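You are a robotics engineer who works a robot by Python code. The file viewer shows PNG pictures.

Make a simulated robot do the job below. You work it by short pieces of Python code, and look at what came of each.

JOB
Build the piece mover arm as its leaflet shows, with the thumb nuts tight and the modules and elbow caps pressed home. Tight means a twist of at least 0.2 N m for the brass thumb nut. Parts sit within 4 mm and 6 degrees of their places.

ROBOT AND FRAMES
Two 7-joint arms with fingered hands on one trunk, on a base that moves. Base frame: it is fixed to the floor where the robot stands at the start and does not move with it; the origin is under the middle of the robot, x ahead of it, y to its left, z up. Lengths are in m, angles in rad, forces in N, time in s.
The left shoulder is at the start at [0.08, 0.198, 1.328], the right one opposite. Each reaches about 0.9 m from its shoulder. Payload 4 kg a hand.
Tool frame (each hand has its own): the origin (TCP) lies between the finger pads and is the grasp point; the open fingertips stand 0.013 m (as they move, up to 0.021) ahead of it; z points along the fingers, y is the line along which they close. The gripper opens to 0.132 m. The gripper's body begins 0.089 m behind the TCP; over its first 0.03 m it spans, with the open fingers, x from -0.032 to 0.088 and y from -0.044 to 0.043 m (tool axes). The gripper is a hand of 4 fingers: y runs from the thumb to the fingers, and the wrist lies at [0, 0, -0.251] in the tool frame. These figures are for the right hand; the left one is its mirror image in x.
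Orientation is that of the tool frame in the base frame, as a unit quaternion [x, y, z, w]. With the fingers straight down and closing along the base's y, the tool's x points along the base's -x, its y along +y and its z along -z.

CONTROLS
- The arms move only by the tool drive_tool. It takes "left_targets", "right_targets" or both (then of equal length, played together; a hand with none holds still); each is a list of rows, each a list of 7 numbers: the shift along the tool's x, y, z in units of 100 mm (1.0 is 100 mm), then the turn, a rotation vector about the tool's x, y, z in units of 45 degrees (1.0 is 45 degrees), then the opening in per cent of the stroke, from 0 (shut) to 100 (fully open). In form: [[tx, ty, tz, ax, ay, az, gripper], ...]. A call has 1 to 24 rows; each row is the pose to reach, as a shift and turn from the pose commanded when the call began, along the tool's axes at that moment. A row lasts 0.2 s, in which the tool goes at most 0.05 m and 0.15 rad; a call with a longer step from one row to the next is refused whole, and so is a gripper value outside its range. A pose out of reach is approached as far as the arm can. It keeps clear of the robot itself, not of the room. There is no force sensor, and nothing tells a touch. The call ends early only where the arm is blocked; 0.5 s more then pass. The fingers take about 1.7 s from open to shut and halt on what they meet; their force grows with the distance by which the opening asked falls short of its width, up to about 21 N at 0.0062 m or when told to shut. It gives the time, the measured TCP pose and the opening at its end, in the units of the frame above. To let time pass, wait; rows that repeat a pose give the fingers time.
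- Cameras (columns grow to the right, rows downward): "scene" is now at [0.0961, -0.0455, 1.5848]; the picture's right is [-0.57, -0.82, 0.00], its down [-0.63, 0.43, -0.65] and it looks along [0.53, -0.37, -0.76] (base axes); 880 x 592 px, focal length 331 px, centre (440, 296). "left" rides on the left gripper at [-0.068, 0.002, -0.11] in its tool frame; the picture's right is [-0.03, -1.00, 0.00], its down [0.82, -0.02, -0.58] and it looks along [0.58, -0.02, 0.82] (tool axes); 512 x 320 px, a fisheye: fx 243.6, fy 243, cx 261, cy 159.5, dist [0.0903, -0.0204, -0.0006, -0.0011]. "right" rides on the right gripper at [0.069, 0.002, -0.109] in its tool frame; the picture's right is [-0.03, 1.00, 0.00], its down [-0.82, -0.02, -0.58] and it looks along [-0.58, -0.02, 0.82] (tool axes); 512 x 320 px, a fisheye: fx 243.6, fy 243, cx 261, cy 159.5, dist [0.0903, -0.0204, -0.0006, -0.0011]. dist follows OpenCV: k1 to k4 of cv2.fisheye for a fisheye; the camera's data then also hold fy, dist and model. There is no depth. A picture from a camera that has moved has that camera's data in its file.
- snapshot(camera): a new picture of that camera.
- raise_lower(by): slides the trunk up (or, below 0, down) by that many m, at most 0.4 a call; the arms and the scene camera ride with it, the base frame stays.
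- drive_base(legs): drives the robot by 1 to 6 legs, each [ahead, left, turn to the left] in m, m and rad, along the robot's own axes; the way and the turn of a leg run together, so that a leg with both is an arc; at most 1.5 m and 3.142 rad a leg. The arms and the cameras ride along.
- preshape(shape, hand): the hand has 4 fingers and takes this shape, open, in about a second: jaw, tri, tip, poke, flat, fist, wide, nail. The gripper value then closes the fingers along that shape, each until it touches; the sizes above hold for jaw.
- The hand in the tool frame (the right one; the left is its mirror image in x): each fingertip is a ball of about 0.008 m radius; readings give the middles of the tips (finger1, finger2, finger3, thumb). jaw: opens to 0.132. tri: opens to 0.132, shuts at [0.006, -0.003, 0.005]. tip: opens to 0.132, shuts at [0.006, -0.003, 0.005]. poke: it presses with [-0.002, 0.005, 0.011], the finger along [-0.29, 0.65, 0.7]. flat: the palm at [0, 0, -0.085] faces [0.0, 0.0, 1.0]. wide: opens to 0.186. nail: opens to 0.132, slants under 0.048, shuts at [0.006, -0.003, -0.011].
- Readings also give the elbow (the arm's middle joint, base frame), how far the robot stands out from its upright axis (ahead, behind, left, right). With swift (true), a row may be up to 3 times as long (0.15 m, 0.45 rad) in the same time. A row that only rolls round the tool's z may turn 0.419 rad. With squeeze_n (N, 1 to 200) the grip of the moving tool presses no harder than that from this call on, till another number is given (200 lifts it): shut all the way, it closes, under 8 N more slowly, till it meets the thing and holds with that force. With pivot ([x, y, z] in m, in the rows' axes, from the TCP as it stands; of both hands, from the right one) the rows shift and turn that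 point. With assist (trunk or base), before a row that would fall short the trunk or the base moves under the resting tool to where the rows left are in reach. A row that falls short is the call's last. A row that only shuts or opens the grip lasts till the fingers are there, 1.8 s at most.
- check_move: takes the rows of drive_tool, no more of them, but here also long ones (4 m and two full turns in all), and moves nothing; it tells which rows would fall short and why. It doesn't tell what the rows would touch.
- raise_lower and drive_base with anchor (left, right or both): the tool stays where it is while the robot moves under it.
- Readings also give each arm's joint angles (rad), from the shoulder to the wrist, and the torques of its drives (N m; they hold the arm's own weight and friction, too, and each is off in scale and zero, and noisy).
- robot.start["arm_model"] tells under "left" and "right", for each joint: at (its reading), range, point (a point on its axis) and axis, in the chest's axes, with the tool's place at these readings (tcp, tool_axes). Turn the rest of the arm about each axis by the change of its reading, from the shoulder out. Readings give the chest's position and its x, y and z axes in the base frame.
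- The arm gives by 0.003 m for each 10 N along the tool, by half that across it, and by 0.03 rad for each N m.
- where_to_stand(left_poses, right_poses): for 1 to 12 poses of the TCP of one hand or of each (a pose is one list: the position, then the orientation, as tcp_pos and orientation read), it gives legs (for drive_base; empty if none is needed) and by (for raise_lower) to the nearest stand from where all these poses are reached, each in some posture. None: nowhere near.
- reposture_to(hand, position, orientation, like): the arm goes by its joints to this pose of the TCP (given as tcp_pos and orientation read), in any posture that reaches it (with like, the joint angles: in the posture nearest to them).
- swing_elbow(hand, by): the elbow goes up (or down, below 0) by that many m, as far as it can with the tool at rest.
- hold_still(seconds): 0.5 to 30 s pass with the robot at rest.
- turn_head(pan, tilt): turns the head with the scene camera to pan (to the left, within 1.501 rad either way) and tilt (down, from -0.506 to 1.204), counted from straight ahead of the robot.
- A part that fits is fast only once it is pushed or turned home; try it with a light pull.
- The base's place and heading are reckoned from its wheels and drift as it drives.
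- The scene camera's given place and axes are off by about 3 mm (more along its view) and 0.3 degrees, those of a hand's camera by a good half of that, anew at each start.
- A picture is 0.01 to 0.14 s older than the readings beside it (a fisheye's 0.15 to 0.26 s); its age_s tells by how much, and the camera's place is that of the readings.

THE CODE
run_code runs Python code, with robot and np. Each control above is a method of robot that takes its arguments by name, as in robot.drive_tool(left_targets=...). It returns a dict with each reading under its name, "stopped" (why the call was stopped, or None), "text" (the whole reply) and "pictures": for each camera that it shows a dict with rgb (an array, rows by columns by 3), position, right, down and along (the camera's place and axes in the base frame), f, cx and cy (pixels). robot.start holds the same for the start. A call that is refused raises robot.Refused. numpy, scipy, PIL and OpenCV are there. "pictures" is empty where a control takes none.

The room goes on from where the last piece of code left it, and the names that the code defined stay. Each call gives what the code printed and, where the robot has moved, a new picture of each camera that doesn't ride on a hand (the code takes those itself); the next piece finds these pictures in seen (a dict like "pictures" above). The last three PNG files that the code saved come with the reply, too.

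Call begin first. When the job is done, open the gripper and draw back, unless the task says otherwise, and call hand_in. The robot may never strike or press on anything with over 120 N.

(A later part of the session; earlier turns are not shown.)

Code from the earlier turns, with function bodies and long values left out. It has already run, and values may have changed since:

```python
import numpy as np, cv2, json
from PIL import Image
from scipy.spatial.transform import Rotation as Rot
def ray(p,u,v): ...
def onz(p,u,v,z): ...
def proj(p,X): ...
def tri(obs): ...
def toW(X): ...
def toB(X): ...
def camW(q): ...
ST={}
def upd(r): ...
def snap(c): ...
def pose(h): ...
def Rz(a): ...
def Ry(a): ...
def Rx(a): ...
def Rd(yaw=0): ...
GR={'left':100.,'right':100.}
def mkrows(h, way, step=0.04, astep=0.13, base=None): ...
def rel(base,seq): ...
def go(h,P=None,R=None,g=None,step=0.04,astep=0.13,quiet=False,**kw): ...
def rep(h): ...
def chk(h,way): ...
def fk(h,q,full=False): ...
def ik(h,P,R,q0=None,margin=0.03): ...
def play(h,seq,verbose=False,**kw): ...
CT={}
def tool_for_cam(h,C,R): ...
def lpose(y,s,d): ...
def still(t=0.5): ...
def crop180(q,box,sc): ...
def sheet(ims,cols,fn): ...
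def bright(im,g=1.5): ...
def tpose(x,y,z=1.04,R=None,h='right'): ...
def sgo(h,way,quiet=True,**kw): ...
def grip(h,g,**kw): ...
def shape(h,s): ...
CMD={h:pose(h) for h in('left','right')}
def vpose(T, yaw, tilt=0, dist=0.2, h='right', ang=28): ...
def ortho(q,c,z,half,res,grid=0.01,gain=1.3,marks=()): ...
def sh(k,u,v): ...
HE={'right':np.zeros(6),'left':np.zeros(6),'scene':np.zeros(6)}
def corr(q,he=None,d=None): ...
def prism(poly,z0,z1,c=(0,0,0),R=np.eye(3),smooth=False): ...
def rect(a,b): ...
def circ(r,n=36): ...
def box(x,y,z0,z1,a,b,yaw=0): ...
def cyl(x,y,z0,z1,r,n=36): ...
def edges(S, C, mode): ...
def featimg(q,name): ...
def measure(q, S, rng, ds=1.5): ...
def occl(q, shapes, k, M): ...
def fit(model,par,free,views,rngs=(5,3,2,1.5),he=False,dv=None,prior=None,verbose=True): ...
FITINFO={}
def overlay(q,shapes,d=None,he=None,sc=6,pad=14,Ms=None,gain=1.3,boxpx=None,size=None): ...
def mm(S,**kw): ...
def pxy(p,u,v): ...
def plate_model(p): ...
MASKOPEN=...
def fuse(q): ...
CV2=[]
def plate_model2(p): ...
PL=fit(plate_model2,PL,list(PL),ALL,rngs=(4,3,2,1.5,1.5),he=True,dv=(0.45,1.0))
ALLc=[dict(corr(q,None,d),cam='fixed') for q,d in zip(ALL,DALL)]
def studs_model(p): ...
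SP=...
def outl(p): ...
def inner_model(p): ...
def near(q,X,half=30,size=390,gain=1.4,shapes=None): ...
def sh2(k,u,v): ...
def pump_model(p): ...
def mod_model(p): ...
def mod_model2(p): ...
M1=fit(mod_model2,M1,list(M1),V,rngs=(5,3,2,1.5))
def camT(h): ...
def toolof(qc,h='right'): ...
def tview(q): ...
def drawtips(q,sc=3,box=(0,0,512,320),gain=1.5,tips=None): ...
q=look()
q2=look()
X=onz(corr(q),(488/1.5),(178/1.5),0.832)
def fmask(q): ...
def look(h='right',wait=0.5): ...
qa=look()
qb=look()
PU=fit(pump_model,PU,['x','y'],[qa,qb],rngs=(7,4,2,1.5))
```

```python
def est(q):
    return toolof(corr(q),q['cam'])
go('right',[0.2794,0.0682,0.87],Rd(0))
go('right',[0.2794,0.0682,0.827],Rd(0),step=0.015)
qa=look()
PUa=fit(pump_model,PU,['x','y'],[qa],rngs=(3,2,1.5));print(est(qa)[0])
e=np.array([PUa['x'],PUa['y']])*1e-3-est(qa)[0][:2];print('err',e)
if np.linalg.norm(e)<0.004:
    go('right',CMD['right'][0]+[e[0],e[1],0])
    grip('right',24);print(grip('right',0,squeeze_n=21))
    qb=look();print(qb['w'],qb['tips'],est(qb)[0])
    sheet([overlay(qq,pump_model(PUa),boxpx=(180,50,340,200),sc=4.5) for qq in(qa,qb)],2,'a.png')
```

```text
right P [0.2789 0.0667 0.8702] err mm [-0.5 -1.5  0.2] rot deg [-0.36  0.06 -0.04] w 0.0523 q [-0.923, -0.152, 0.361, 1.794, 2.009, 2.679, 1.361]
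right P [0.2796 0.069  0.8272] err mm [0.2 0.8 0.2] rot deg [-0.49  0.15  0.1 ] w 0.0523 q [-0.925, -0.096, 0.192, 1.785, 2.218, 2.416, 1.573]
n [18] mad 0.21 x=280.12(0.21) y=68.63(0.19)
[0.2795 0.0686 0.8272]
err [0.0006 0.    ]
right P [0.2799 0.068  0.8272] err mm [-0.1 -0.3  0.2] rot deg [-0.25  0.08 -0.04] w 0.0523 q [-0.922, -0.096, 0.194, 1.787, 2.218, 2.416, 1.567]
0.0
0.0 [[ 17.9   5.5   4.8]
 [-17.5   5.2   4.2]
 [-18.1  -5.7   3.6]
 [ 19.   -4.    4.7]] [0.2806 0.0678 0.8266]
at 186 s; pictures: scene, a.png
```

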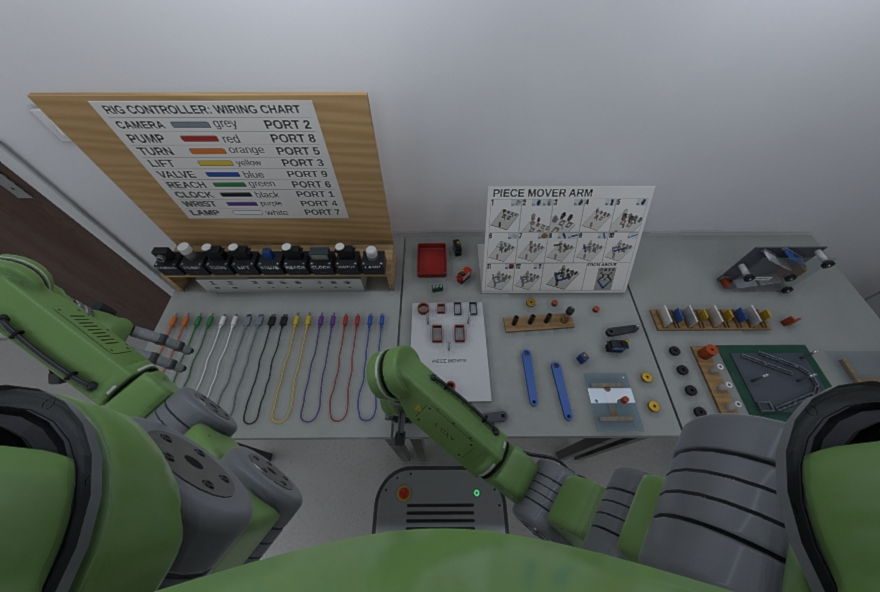

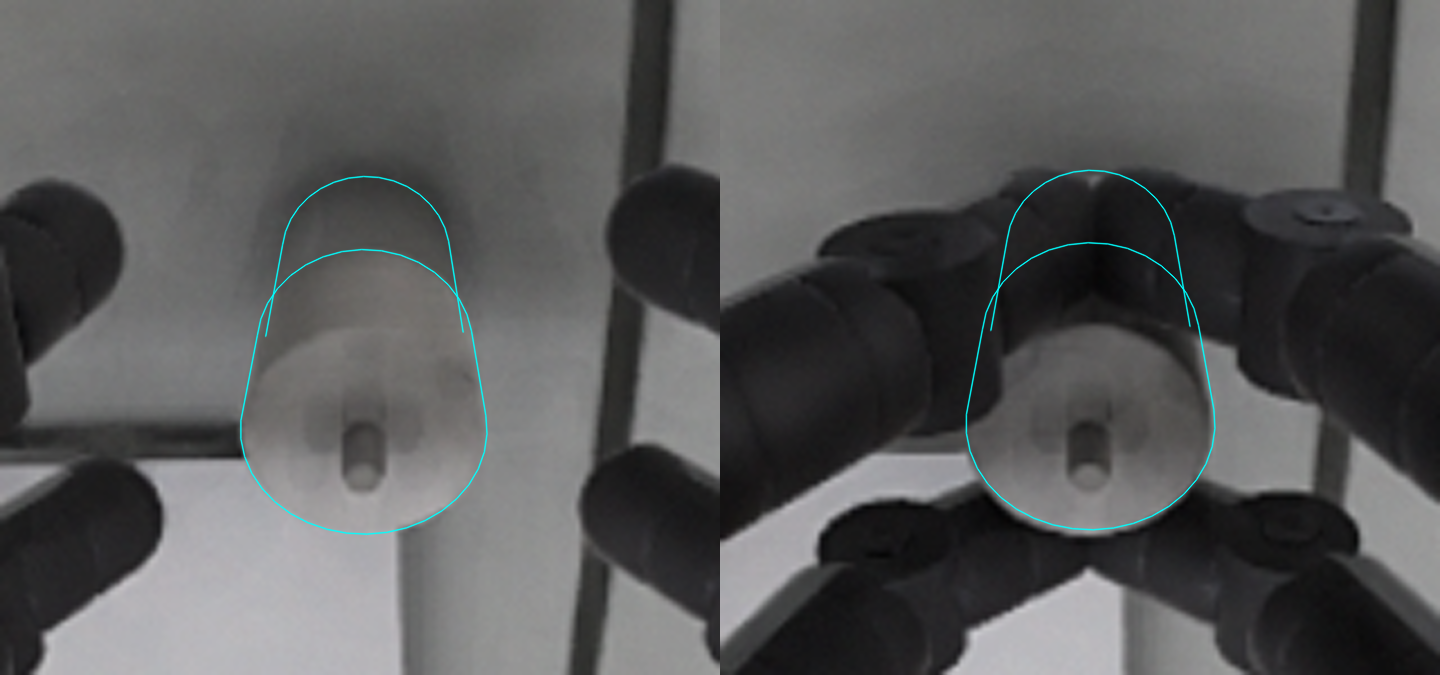

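```python
go('right',CMD['right'][0]+[0,0,0.015],step=0.008)
qc_=look()
go('right',CMD['right'][0]+[0,0,0.075],step=0.025)
RING=np.array(pxy(PL,78,68))*1e-3
qd=look()
sheet([overlay(qq,pump_model(PUa),boxpx=(180,50,340,200),sc=3) for qq in(qb,qc_,qd)],3,'a.png')
```

```text
right P [0.2791 0.0675 0.8408] err mm [-0.9 -0.8 -1.2] rot deg [-0.13  0.09 -0.04] w 0.0 q [-0.922, -0.108, 0.234, 1.798, 2.159, 2.496, 1.508]
right P [0.2784 0.0672 0.917 ] err mm [-1.6 -1.   0. ] rot deg [-0.21 -0.15 -0.04] w 0.0 q [-0.923, -0.326, 0.768, 1.623, 1.826, 2.88, 1.176]
at 189 s; pictures: scene, a.png
```

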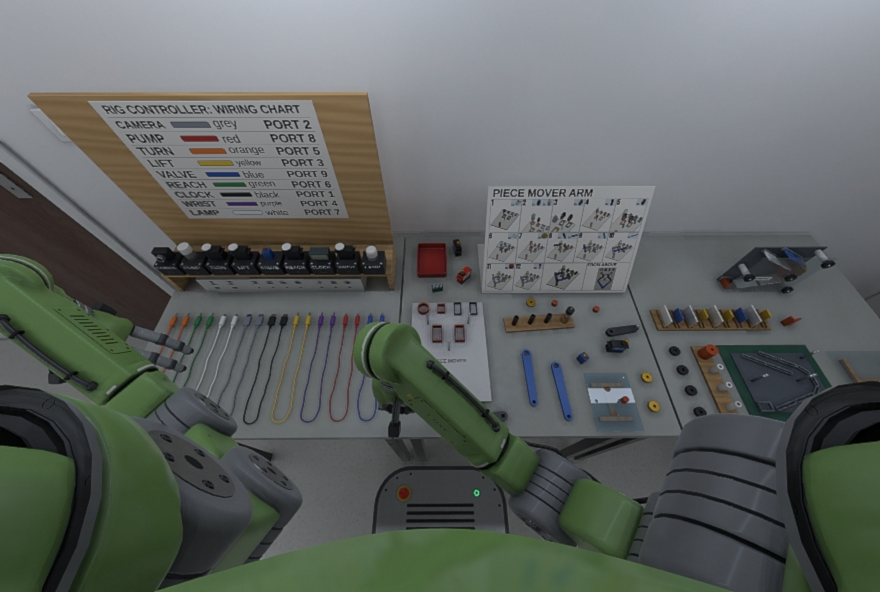

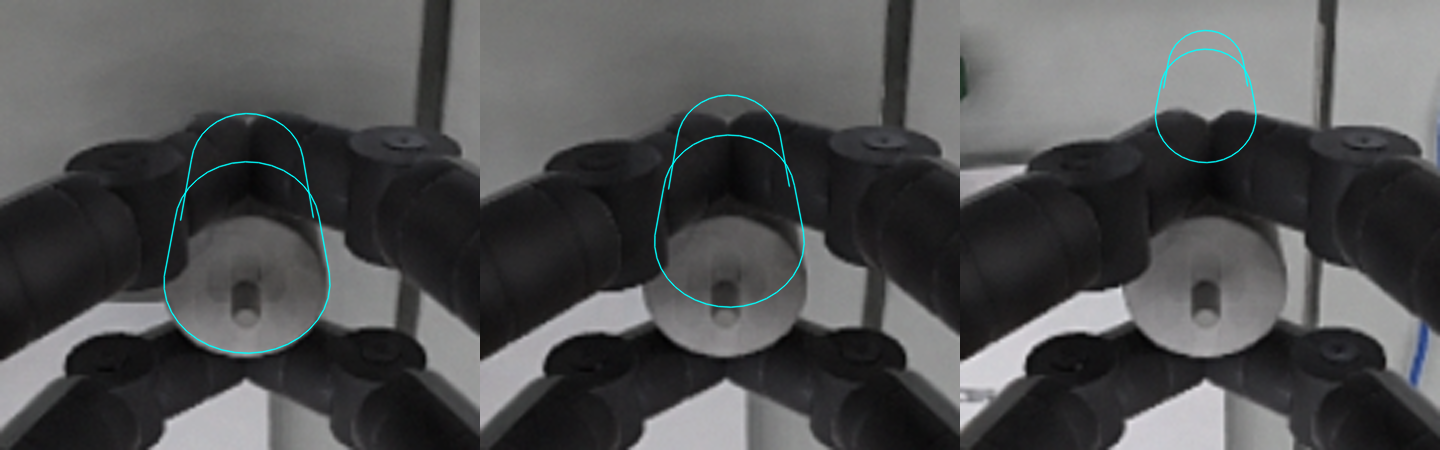

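```python
go('right',[0.30,-0.10,0.917],Rd(0))
LV=[]
def rawlook(h):
    still();q=snap(h);return q
for P,R in [([0.40,0.35,0.95],Rd(150)),([0.47,0.12,0.90],Rd(120)),([0.50,0.05,0.89],Rd(90)),([0.47,0.05,0.89],Rd(150)),([0.50,0.08,0.90],Rd(60)),([0.47,0.17,0.86],Rd(105)@Ry(15))]:
    if sgo('left',[(P,R,None)],quiet=False): LV.append(rawlook('left'))
A=[];B=[]
for q in LV:
    P,R=q['tcp'];Rc=np.stack([q['right'],q['down'],q['along']],1)
    A.append(R.T@(q['position']-P));B.append(Rot.from_matrix(R.T@Rc))
CT['left']=(np.mean(A+[CT['left'][0]],0),Rot.concatenate(B).mean().as_matrix());print(CT['left'])
LV=LV[1:]
for q in LV: fuse(q);q['mask']=fmask(q)
_=fit(plate_model2,PL,[],LV,rngs=(6,4,2,1.5),he=True,dv=(0.45,1.0));HE['left']=FITINFO['he'];print(HE['left'],FITINFO['D'].std(0))
sheet([overlay(q,plate_model2(PL)+studs_model(SP)[:3],d,boxpx=(0,0,512,320),sc=1.5) for q,d in list(zip(LV,FITINFO['D']))[-2:]],2,'a.png')
```

```text
right P [ 0.3003 -0.104   0.9175] err mm [ 0.3 -4.   0.5] rot deg [0.11 0.02 0.08] w 0.0 q [-0.408, -0.703, 0.885, 1.857, 1.925, 2.779, 0.759]
left P [0.3997 0.352  0.9486] err mm [-0.3  2.  -1.4] rot deg [-0.22  0.14 -0.17] w 0.1321 q [0.456, -0.386, 1.087, 1.36, 1.838, 2.871, -0.714]
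left P [0.4681 0.1214 0.901 ] err mm [-1.9  1.4  1. ] rot deg [ 0.07 -0.15  0.09] w 0.1321 q [-0.183, -0.084, 0.639, 1.442, 2.039, 2.642, -0.393]
left P [0.4993 0.0505 0.8885] err mm [-0.7  0.5 -1.5] rot deg [ 0.37 -0.27 -0.16] w 0.1321 q [-0.328, 0.096, 0.557, 1.265, 2.173, 2.47, -0.637]
left P [0.4696 0.0518 0.889 ] err mm [-0.4  1.8 -1. ] rot deg [ 0.32 -0.26 -0.07] w 0.1321 q [-0.347, 0.054, 0.454, 1.47, 2.073, 2.599, 0.33]
left P [0.4987 0.0815 0.8993] err mm [-1.3  1.5 -0.7] rot deg [-0.06  0.25 -0.18] w 0.1321 q [-0.258, 0.0, 0.73, 1.189, 2.173, 2.48, -1.237]
left P [0.4693 0.1726 0.8594] err mm [-0.7  2.6 -0.6] rot deg [ 0.09 -0.16  0.15] w 0.1321 q [0.11, -0.131, 0.531, 1.487, 2.559, 2.314, -0.62]
(array([-0.0681,  0.0017, -0.1094]), array([[-0.0255,  0.816 ,  0.5775],
       [-0.9997, -0.0204, -0.0155],
       [-0.0009, -0.5777,  0.8162]]))
n [371, 429, 457, 408, 269] mad 0.17 
[-0.5725  0.669   2.0578 -1.0681 -0.9671  0.1927] [0.2664 0.1783 0.1363 0.3121 0.3707 0.224 ]
at 206 s; pictures: scene, a.png
```

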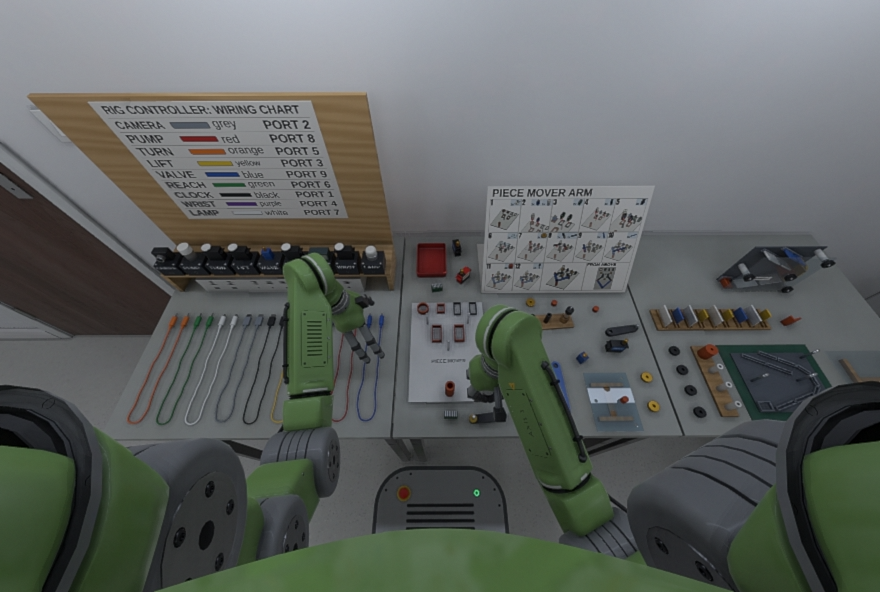

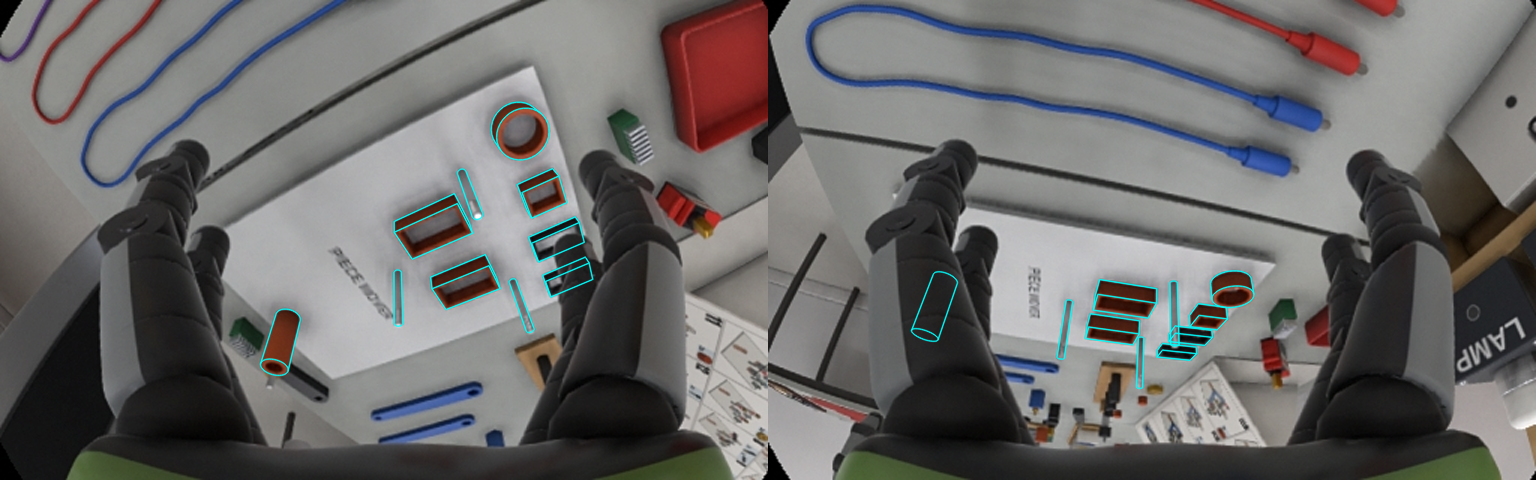

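```python
PLACED=[]
def scene_model(p): return plate_model2(p)+[dict(S) for S in PLACED]
def loc(q,extra=(),rngs=(3,2,1.5),verbose=False,dv=(0.6,1.0)):
    ex=[{k:v for k,v in dict(S,solid=True).items() if k!='feat'} for S in extra]
    fit(lambda p:scene_model(p)+ex,PL,[],[q],rngs=rngs,dv=dv,verbose=verbose)
    d=FITINFO['D'][0];o=corr(q,None,d);o['cam']='fixed';o['hand']=q['cam'];o['d']=d;o['_F']=q['_F'];o['n']=len(FITINFO['rs'][0]);o['mad']=np.median(np.abs(FITINFO['rs'][0]))*1.48 if o['n'] else -1
    o['tool']=toolof(o,q['cam']);return o
def xf(shapes,P,R=np.eye(3)):
    return [dict(S,V=S['V']@R.T+np.array(P)) for S in shapes]
def ppose(p): return np.array([p['x'],p['y'],p['z']])*1e-3,Rx(p.get('rx',0))@Ry(p.get('ry',0))@Rz(p.get('yaw',0))
def posed(part): return lambda p: xf(part,*ppose(p))
PUMP=[mm(cyl(0,0,30,50.4,13.55),feat='any',thr=10,mode='tbs'),mm(cyl(0,0,0,30,12.3),feat='any',thr=8,mode='bs')]
sgo('right',[([RING[0],RING[1],0.917],Rd(0),None)])
go('right',[RING[0],RING[1],0.857],step=0.02)
qr=look();ql=look('left',0)
H=dict(x=RING[0]*1000,y=RING[1]*1000,z=811.7,rx=0,ry=0)
qr=loc(qr,posed(PUMP)(H));ql=loc(ql,posed(PUMP)(H));print(qr['d'],qr['n'],qr['mad'],qr['tool'][0],ql['d'],ql['n'],ql['mad'],RING)
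def rot180(im): return im.rotate(180)
sheet([overlay(qr,posed(PUMP)(H)+scene_model(PL),boxpx=(130,10,390,210),sc=3),rot180(near(ql,[RING[0],RING[1],0.83],half=50,size=780,shapes=posed(PUMP)(H)+scene_model(PL)))],2,'a.png')
```

```text
right P [0.5678 0.0406 0.8547] err mm [ 1.2 -1.5 -2.3] rot deg [-0.23 -0.04 -0.04] w 0.0 q [-0.459, 0.634, 0.115, 0.916, 2.452, 2.046, 1.342]
[ 0.1235  1.1362 -0.3312 -0.535   0.133  -0.5165] 339 0.17248454878369893 [0.5685 0.0407 0.8563] [-0.0319  0.334  -0.3283 -0.5123  0.0008 -0.1566] 245 0.24422161526435593 [0.5666 0.0422]
at 210 s; pictures: scene, a.png
```

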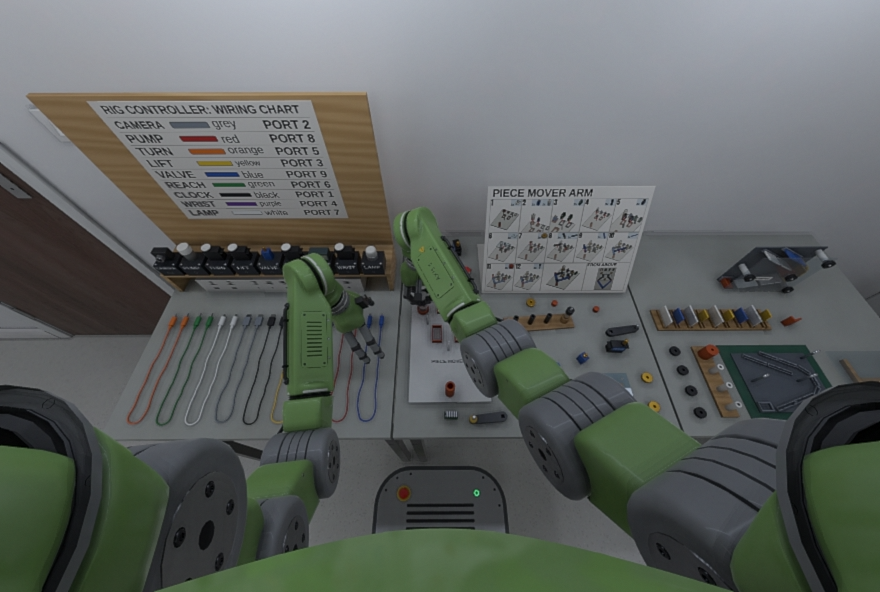

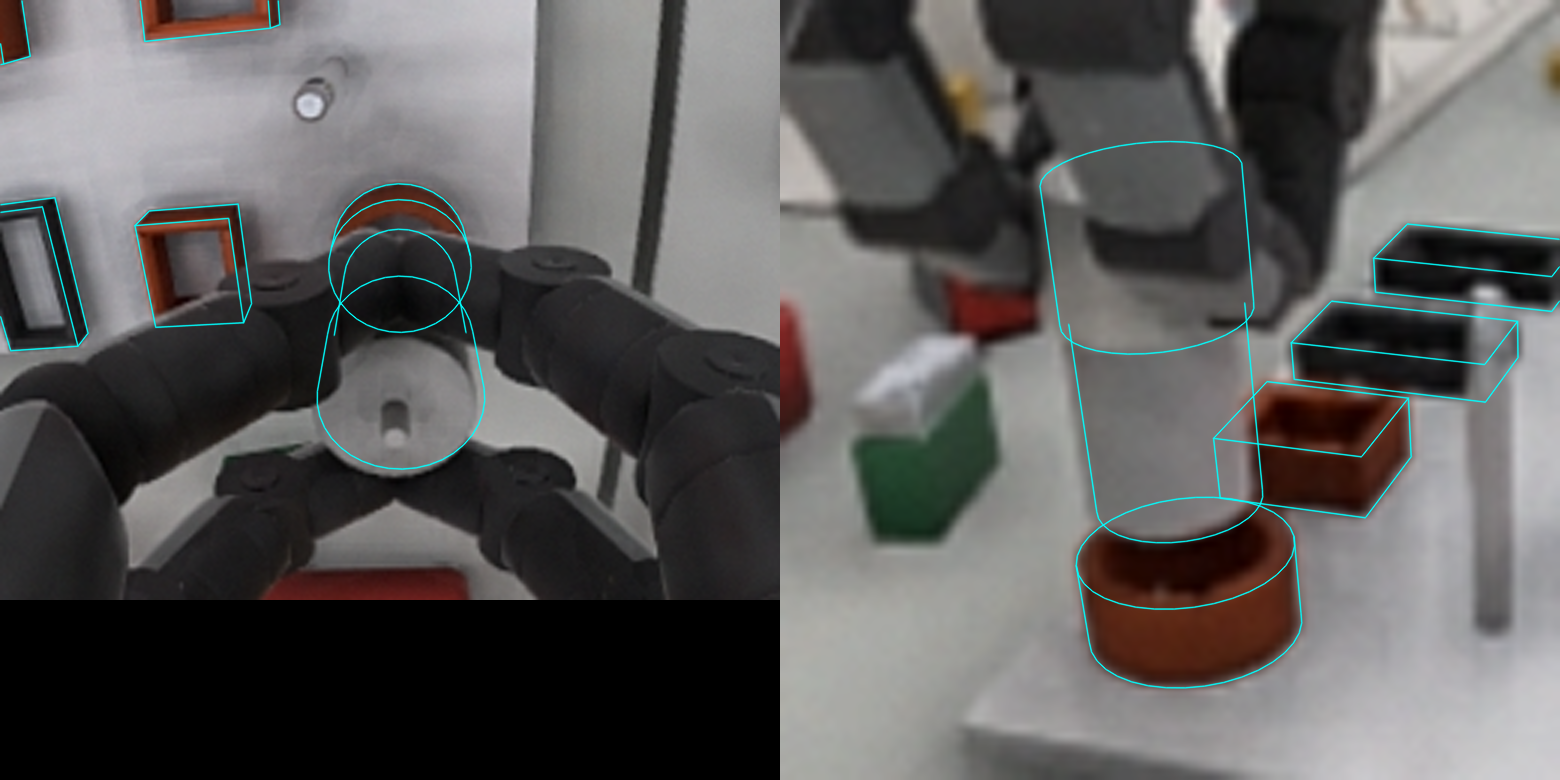

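```python
def partfit(part,H,views,free=('x','y','z','rx','ry'),prior=None,rngs=(3,2,1.5,1.2),verbose=True):
    pr=dict(x=3,y=3,z=0.4,rx=1.5,ry=1.5,yaw=3);pr.update(prior or {})
    return fit(posed(part),H,list(free),views,rngs=rngs,prior=pr,verbose=verbose)
P,R=qr['tool'];H=dict(x=P[0]*1000,y=P[1]*1000,z=P[2]*1000-45.3,rx=0,ry=0)
qr['mask']=None;ql['mask']=None
PUMPf=[mm(cyl(0,0,30,50.4,13.55),feat='light',thr=15,mode='t'),mm(cyl(0,0,0,30,12.2),feat='any',thr=10,mode='bs',keep=lambda X,q:(X[:,2]<H['z']*1e-3+0.02)&(q['hand']=='left'))]
PUMPf[0]['keep']=lambda X,q:np.full(len(X),q['hand']=='right')
H2=partfit(PUMPf,H,[qr,ql]);print(H)
def servo(h,Pt,Rt=None,extra=lambda P,R:(),tol=0.25,n=5,axes=(1,1,1),verbose=True):
    for i in range(n+1):
        q=look(h);q=loc(q,extra(*est(q)));P,R=q['tool'];e=(np.array(Pt)-P)*axes
        er=Rot.from_matrix(Rt@R.T).as_rotvec() if Rt is not None else np.zeros(3)
        if verbose: print('  servo e',np.round(e*1000,2),'rot',np.round(np.degrees(er),2),'n',q['n'],'mad %.2f'%q['mad'])
        if (np.abs(e[:2]).max()*1000<tol and abs(e[2])*1000<2*tol and np.degrees(np.abs(er).max())<0.35) or i==n: break
        if np.linalg.norm(e)>0.006: raise RuntimeError('servo error too large')
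        go(h,CMD[h][0]+e,Rot.from_rotvec(er).as_matrix()@CMD[h][1],quiet=True)
    return q
off=np.array([H2['x']-H['x'],H2['y']-H['y'],0])*1e-3;print('offset',off)
ex=lambda P,R: xf(PUMP,P-[0,0,0.0453])
q=servo('right',np.r_[RING,0.8505]-off*0.5,Rd(0),ex)
ql=loc(look('left',0),ex(*q['tool']))
P,R=q['tool'];H=dict(x=P[0]*1000,y=P[1]*1000,z=P[2]*1000-45.3,rx=0,ry=0);q['mask']=None;ql['mask']=None
H2=partfit(PUMPf,H,[q,ql]);print(H,RING)
sheet([overlay(q,posed(PUMP)(H2)+scene_model(PL),boxpx=(130,10,390,210),sc=3),rot180(near(ql,[RING[0],RING[1],0.82],half=35,size=600,shapes=posed(PUMP)(H2)))],2,'a.png')
```

```text
n [13, 35] mad 0.18 x=568.89(0.47) y=40.96(0.75) z=811.01(0.32) rx=-0.17(1.02) ry=-0.33(0.63)
{'x': np.float64(568.479381320238), 'y': np.float64(40.708380103673), 'z': np.float64(810.970338411624), 'rx': 0, 'ry': 0}
offset [0.0004 0.0002 0.    ]
  servo e [-2.04  1.34 -5.72] rot [ 0.15  0.03 -0.05] n 335 mad 0.18
Traceback (most recent call last):
  File "code34", line 21, in <module>
    q=servo('right',np.r_[RING,0.8505]-off*0.5,Rd(0),ex)
  File "code34", line 16, in servo
    if np.linalg.norm(e)>0.006: raise RuntimeError('servo error too large')
                                ^^^^^^^^^^^^^^^^^^^^^^^^^^^^^^^^^^^^^^^^^^^
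RuntimeError: servo error too large
at 210 s; pictures: scene
```

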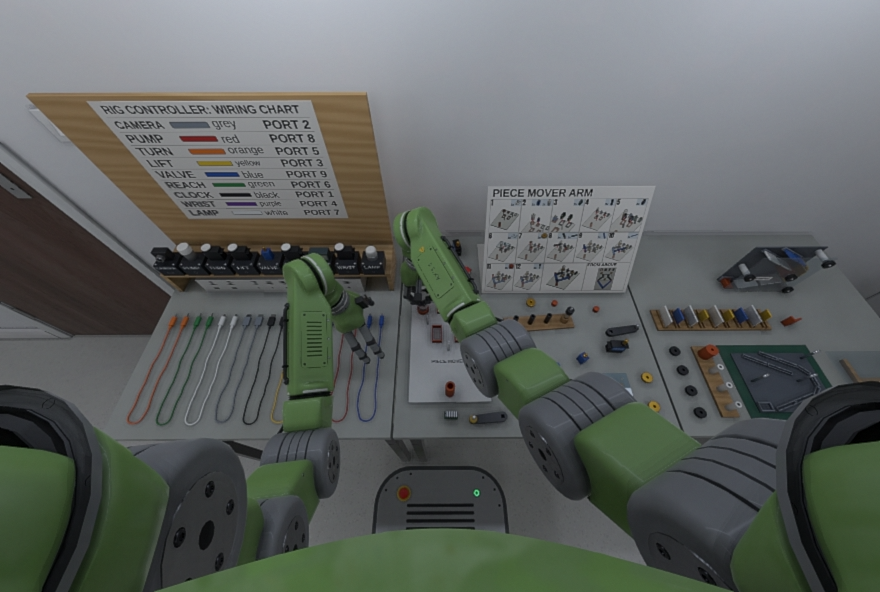

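```python
go('right',CMD['right'][0]+[-0.002,0.0013,-0.005])
q=servo('right',np.r_[RING,0.8505]-off*0.5,Rd(0),ex)
ql=loc(look('left',0),ex(*q['tool']))
P,R=q['tool'];H=dict(x=P[0]*1000,y=P[1]*1000,z=P[2]*1000-45.3,rx=0,ry=0);q['mask']=None;ql['mask']=None
H2=partfit(PUMPf,H,[q,ql]);print(H,RING)
sheet([overlay(q,posed(PUMP)(H2)+scene_model(PL),boxpx=(130,10,390,210),sc=3),rot180(near(ql,[RING[0],RING[1],0.82],half=35,size=600,shapes=posed(PUMP)(H2)))],2,'a.png')
```

```text
right P [0.5658 0.0419 0.8504] err mm [ 1.2 -1.5 -1.6] rot deg [-0.11 -0.02 -0.04] w 0.0 q [-0.463, 0.63, 0.108, 0.916, 2.461, 2.03, 1.354]
  servo e [ 0.12  0.52 -0.93] rot [ 0.08  0.06 -0.08] n 313 mad 0.16
  servo e [ 0.76 -0.2  -0.77] rot [0.08 0.01 0.  ] n 325 mad 0.15
  servo e [-0.33 -0.1  -0.81] rot [ 0.06 -0.03 -0.02] n 309 mad 0.16
  servo e [ 0.59 -1.09  0.49] rot [-0.32 -0.05 -0.03] n 305 mad 0.17
  servo e [-0.44  0.06 -0.63] rot [ 0.24 -0.1  -0.03] n 327 mad 0.19
  servo e [-0.69  0.35  0.6 ] rot [-0.26  0.34 -0.06] n 326 mad 0.16
n [13, 37] mad 0.25 x=567.89(0.48) y=41.96(0.75) z=804.69(0.33) rx=-0.17(1.02) ry=-0.85(0.65)
{'x': np.float64(567.1126164588533), 'y': np.float64(41.69032907403238), 'z': np.float64(804.5970116210212), 'rx': 0, 'ry': 0} [0.5666 0.0422]
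at 216 s; pictures: scene, a.png
```

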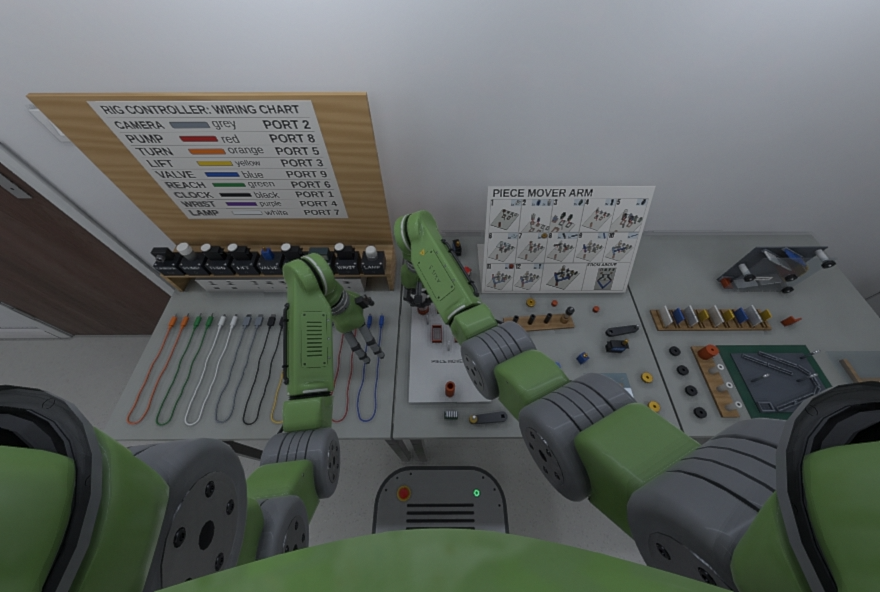

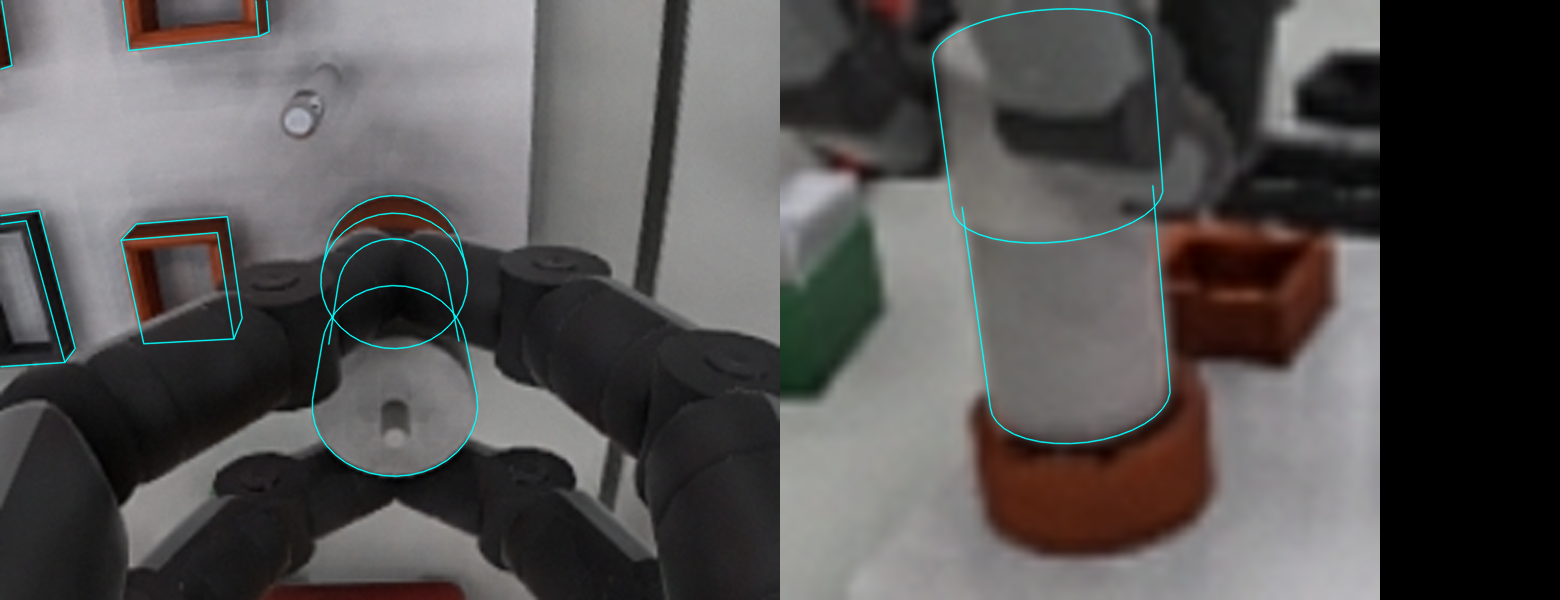

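```python
def wig(h,dz=0.0,r0=0.0005,r1=0.0,n=12,per=6,dxy=(0,0),yawamp=0.0,pivot=None,**kw):
    # move by (dxy,dz) over the first part, circling with radius r0->r1; ends on the centre line
    P0,R0=CMD[h];seq=[]
    for i in range(1,n+1):
        t=i/n;r=r0+(r1-r0)*t;a=2*np.pi*i/per
        P=P0+np.array([dxy[0]+r*np.cos(a),dxy[1]+r*np.sin(a),dz*t]);R=R0
        if yawamp:
            Q=Rz(yawamp*(1-t*0.5)*np.sin(2*np.pi*i/(per*1.37)));R=Q@R0
            if pivot is not None: P=P+(np.eye(3)-Q)@(R0@np.array(pivot))
        seq.append((P,R,GR[h]))
    seq.append((P0+np.array([dxy[0],dxy[1],dz]),R0,GR[h]))
    return play(h,seq,**kw)
def state(h='right',extra=lambda P,R:()):
    q=look(h);q=loc(q,extra(*est(q)));P,R=q['tool']
    print('tool',np.round(P*1000,2),'-cmd',np.round((P-CMD[h][0])*1000,2),'rot',np.round(np.degrees(Rot.from_matrix(R@CMD[h][1].T).as_rotvec()),2),'n',q['n'],'mad %.2f'%q['mad'],'w',ST[h+'_grip_width'],'tq',ST[h+'_joint torques'][1:4])
    return q
wig('right',0,0.001,0.0,n=12,dxy=(-0.0010,0.0002));q=state(extra=ex)
wig('right',-0.004,0.0005,0.0004,n=18);q=state(extra=ex)
```

```text
tool [564.97  42.23 849.25] -cmd [ 0.65 -0.62 -0.09] rot [ 0.13 -0.2   0.22] n 325 mad 0.17 w 0.0 tq [17.05, 11.69, 6.55]
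tool [565.32  42.67 845.51] -cmd [ 1.   -0.18  0.17] rot [ 0.13 -0.18  0.21] n 326 mad 0.15 w 0.0 tq [16.71, 11.52, 6.41]
at 224 s; pictures: scene
```

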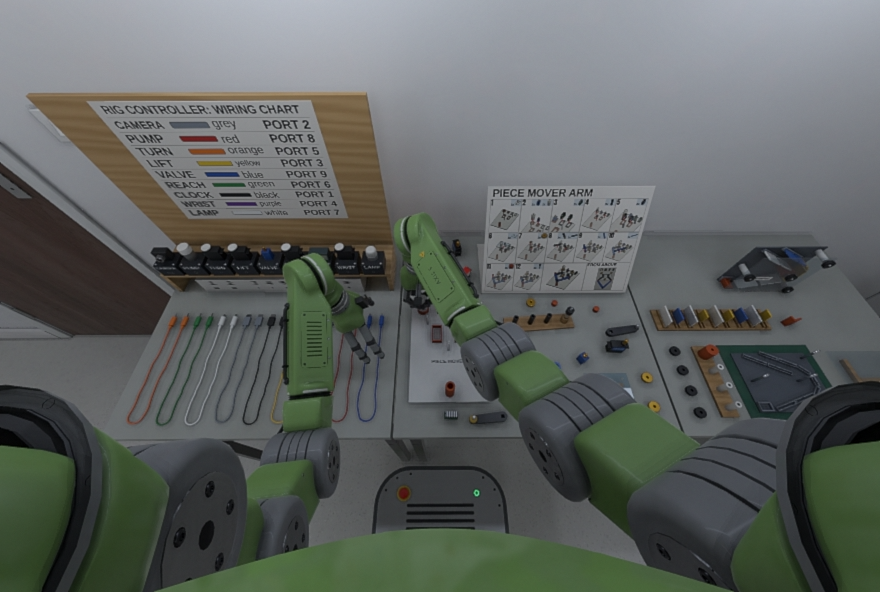

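```python
wig('right',-0.006,0.0003,0.0002,n=12);q=state(extra=ex)
wig('right',-0.0065,0.0002,0.0,n=12);q=state(extra=ex)
ql=loc(look('left',0),ex(*q['tool']))
H=dict(x=RING[0]*1000,y=RING[1]*1000,z=PL['z'])
sheet([overlay(q,posed(PUMP)(H)+scene_model(PL),boxpx=(130,10,390,210),sc=3),rot180(near(ql,[RING[0],RING[1],0.82],half=35,size=600,shapes=posed(PUMP)(H)))],2,'a.png')
```

```text
tool [565.7   42.72 840.1 ] -cmd [ 1.38 -0.13  0.76] rot [ 0.1  -0.2   0.19] n 322 mad 0.18 w 0.0 tq [17.04, 11.23, 6.85]
tool [566.03  42.19 834.67] -cmd [ 1.7  -0.66  1.83] rot [ 0.07 -0.22  0.18] n 315 mad 0.18 w 0.0 tq [14.83, 9.26, 4.68]
at 231 s; pictures: scene, a.png
```

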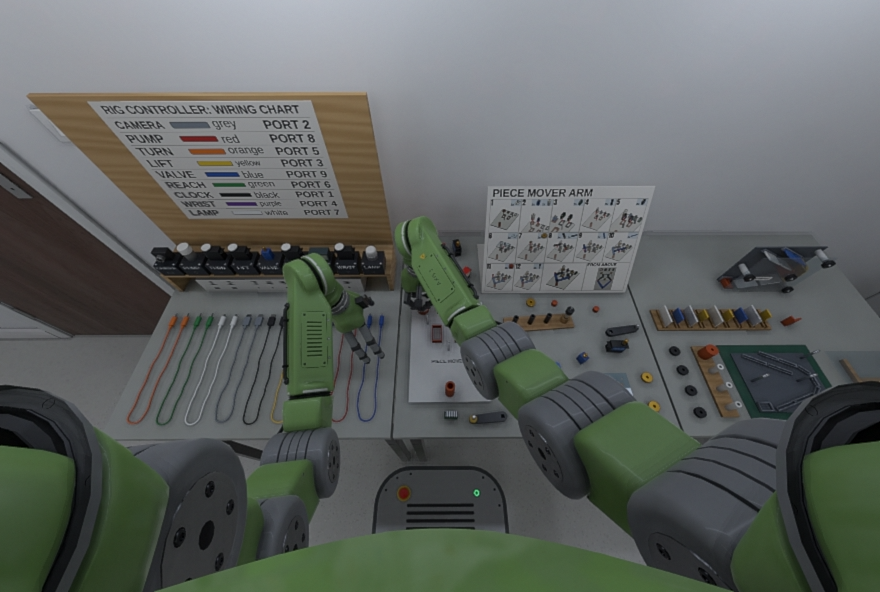

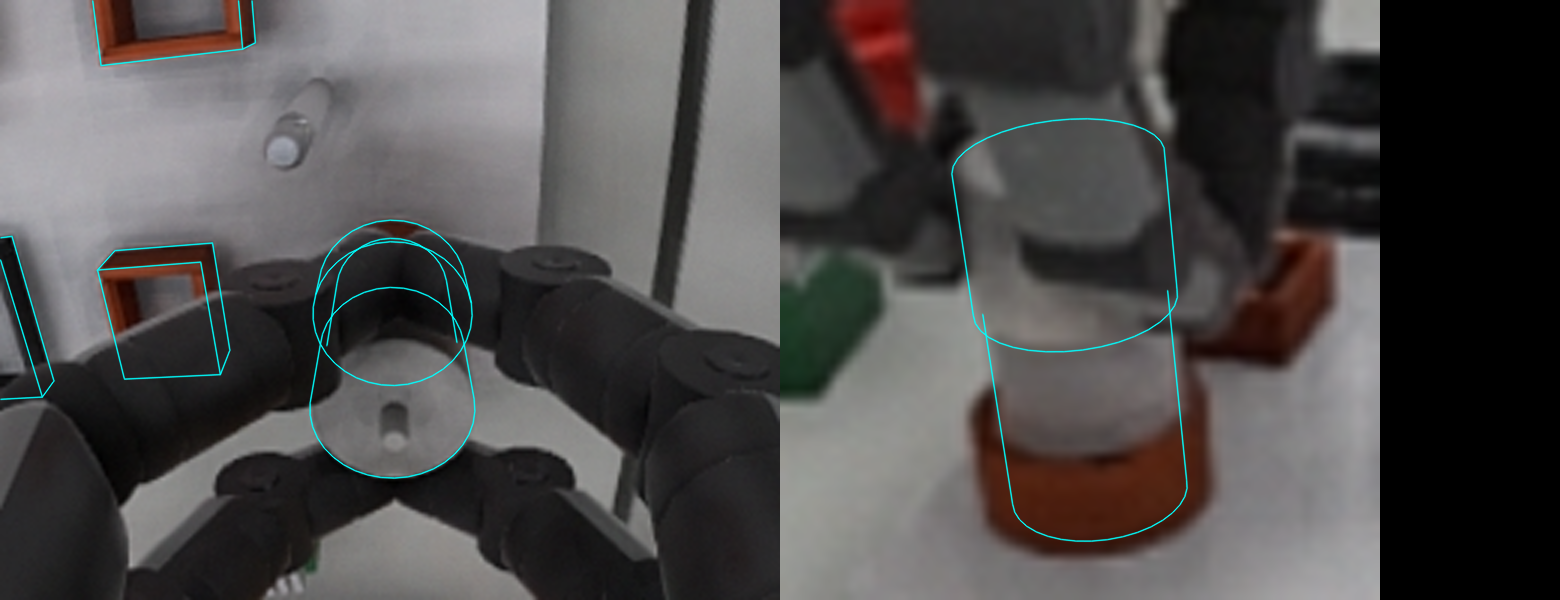

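```python
go('right',CMD['right'][0]+[0,0,-0.003],quiet=True);q=state(extra=ex)
go('right',CMD['right'][0]+[0,0,0.004],quiet=True)
grip('right',28)
go('right',CMD['right'][0]+[0,0,0.05],step=0.02,quiet=True)
grip('right',60)
q=loc(look(),posed(PUMP)(H));ql=loc(look('left',0),posed(PUMP)(H))
PUMP2=[mm(cyl(0,0,30,50.4,13.55),feat='any',thr=8,mode='tbs')]
H2=partfit(PUMP2,dict(H,rx=0,ry=0),[q,ql],free=('x','y','z'),prior=dict(z=3));print(H)
PLACED+=[{k:v for k,v in dict(S,solid=True).items() if k!='feat'} for S in posed(PUMP)(H)]
sheet([near(q,[RING[0],RING[1],0.82],half=45,size=500,shapes=posed(PUMP)(H)),rot180(near(ql,[RING[0],RING[1],0.82],half=35,size=500,shapes=posed(PUMP)(H)))],2,'a.png')
```

```text
tool [566.03  42.43 833.57] -cmd [ 1.7  -0.42  3.73] rot [ 0.15 -0.35  0.25] n 328 mad 0.19 w 0.0 tq [12.86, 7.72, 3.81]
n [39, 44] mad 0.18 x=566.69(0.17) y=42.72(0.13) z=790.75(0.26)
{'x': np.float64(566.62639720539), 'y': np.float64(42.16568121439603), 'z': np.float64(789.4513581124747)}
at 236 s; pictures: scene, a.png
```

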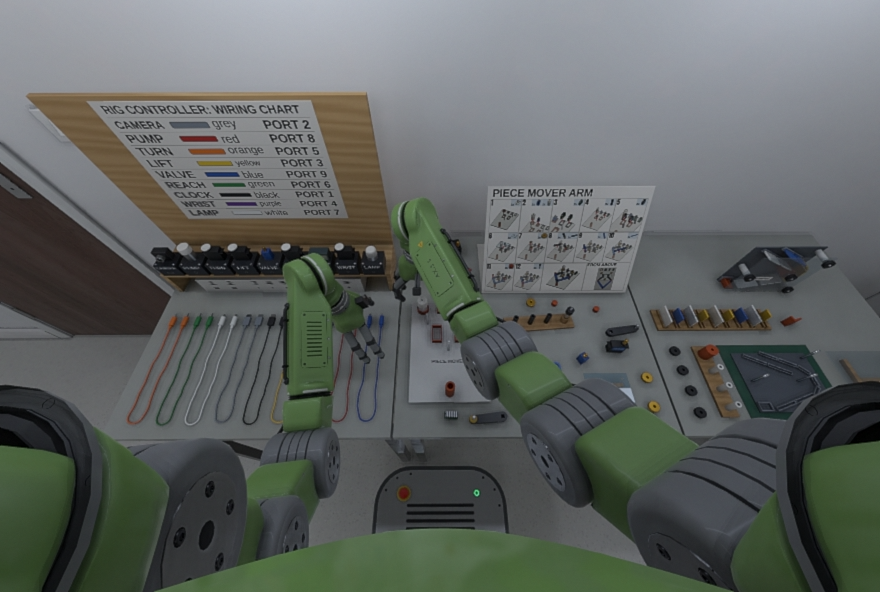

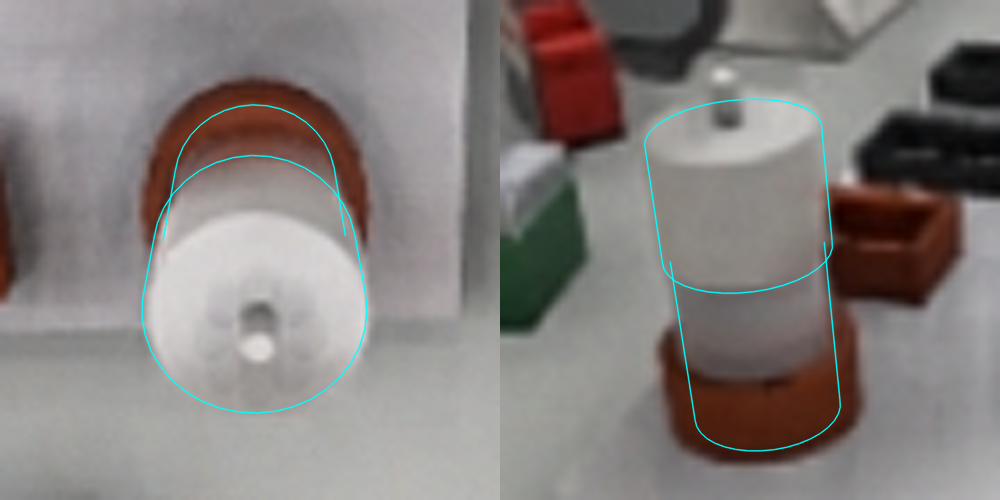

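```python
go('right',CMD['right'][0]*[1,1,0]+[0,0,0.91],g=100,quiet=True)
sgo('right',[([0.47,-0.2,0.91],Rd(0),None)])
RV=[]
for T,yaw,tilt in [([0.43,-0.38,0.79],0,0),([0.43,-0.40,0.79],50,0),([0.43,-0.42,0.79],100,0),([0.44,-0.42,0.79],150,0),([0.45,-0.42,0.79],190,15)]:
    P,R=vpose(T,yaw,tilt,0.215);P[2]=max(P[2],0.875)
    if sgo('right',[(P,R,None)]): RV.append(look())
sheet([bright(Image.fromarray(q['rgb']),1.2) for q in RV],3,'a.png')
```

```text
at 251 s; pictures: scene, a.png
```

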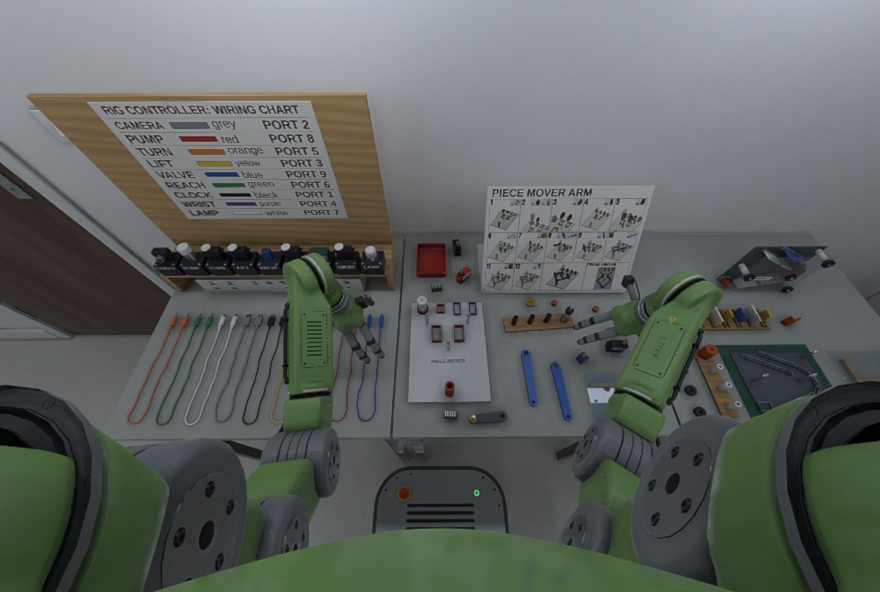

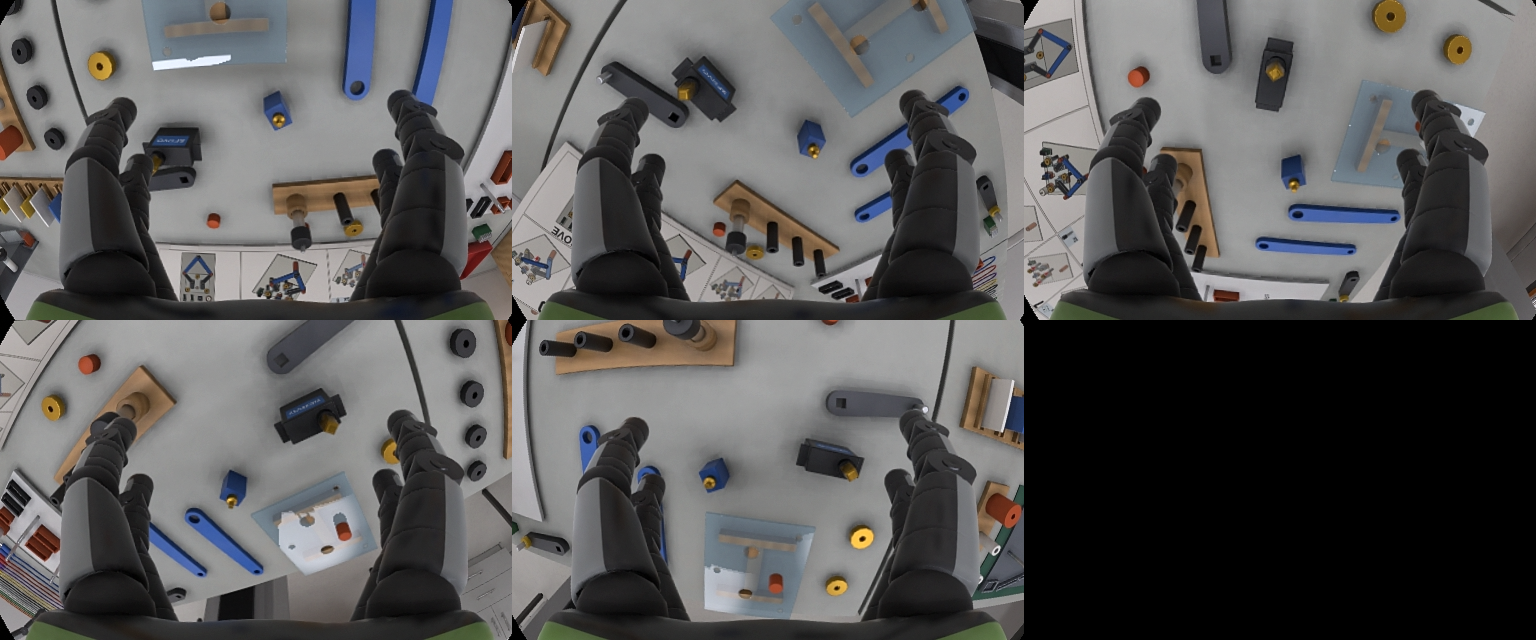

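```python
def shv(Vs,k,u,v,cols=3): return (corr(Vs[k]),u-512*(k%cols),v-320*(k//cols))
print('valve tip',tri([shv(RV,0,279,122),shv(RV,1,815,154),shv(RV,2,1294,187),shv(RV,3,231,499),shv(RV,4,708,484)]))
print('servo shaft',tri([shv(RV,1,683,92),shv(RV,2,1276,73),shv(RV,3,331,428),shv(RV,4,852,473)]))
def valve_model(p): return [mm(box(p['x'],p['y'],p['z0'],p['z0']+p['h'],p['a'],p['b'],p['yaw']),feat='blue',thr=12,mode='tbs',draw='tbsf')]
best=None
for y0 in (0,30,60,90,120,150):
    v=fit(valve_model,dict(x=420,y=-368,z0=780.5,h=26,a=20,b=16,yaw=y0),['x','y','yaw'],RV,rngs=(6,4,2),verbose=False)
    n=sum((np.abs(a)<0.7).sum() for a in FITINFO['rs'])
    if best is None or n>best[0]: best=(n,v)
VA=fit(valve_model,best[1],list(best[1]),RV,rngs=(3,2,1.5),dv=(0.4,0.8));DRV=FITINFO['D']
sheet([near(q,[VA['x']*1e-3,VA['y']*1e-3,0.8],half=24,size=310,shapes=valve_model(VA)) for q in RV]+[near(q,[0.45,-0.47,0.80],half=42,size=310,gain=1.8) for q in RV],5,'a.png')
```

```text
valve tip (array([ 0.4182, -0.3691,  0.8167]), array([0.0009, 0.0021, 0.0006, 0.003 , 0.0012]))
servo shaft (array([ 0.4475, -0.4739,  0.8344]), array([0.0005, 0.0009, 0.0003, 0.0012]))
n [65, 54, 54, 56, 56] mad 0.19 x=417.65(0.22) y=-369.87(0.28) z0=781.12(0.58) h=29.96(0.48) a=19.05(0.18) b=15.11(0.19) yaw=27.17(0.68)
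at 251 s; pictures: a.png
```

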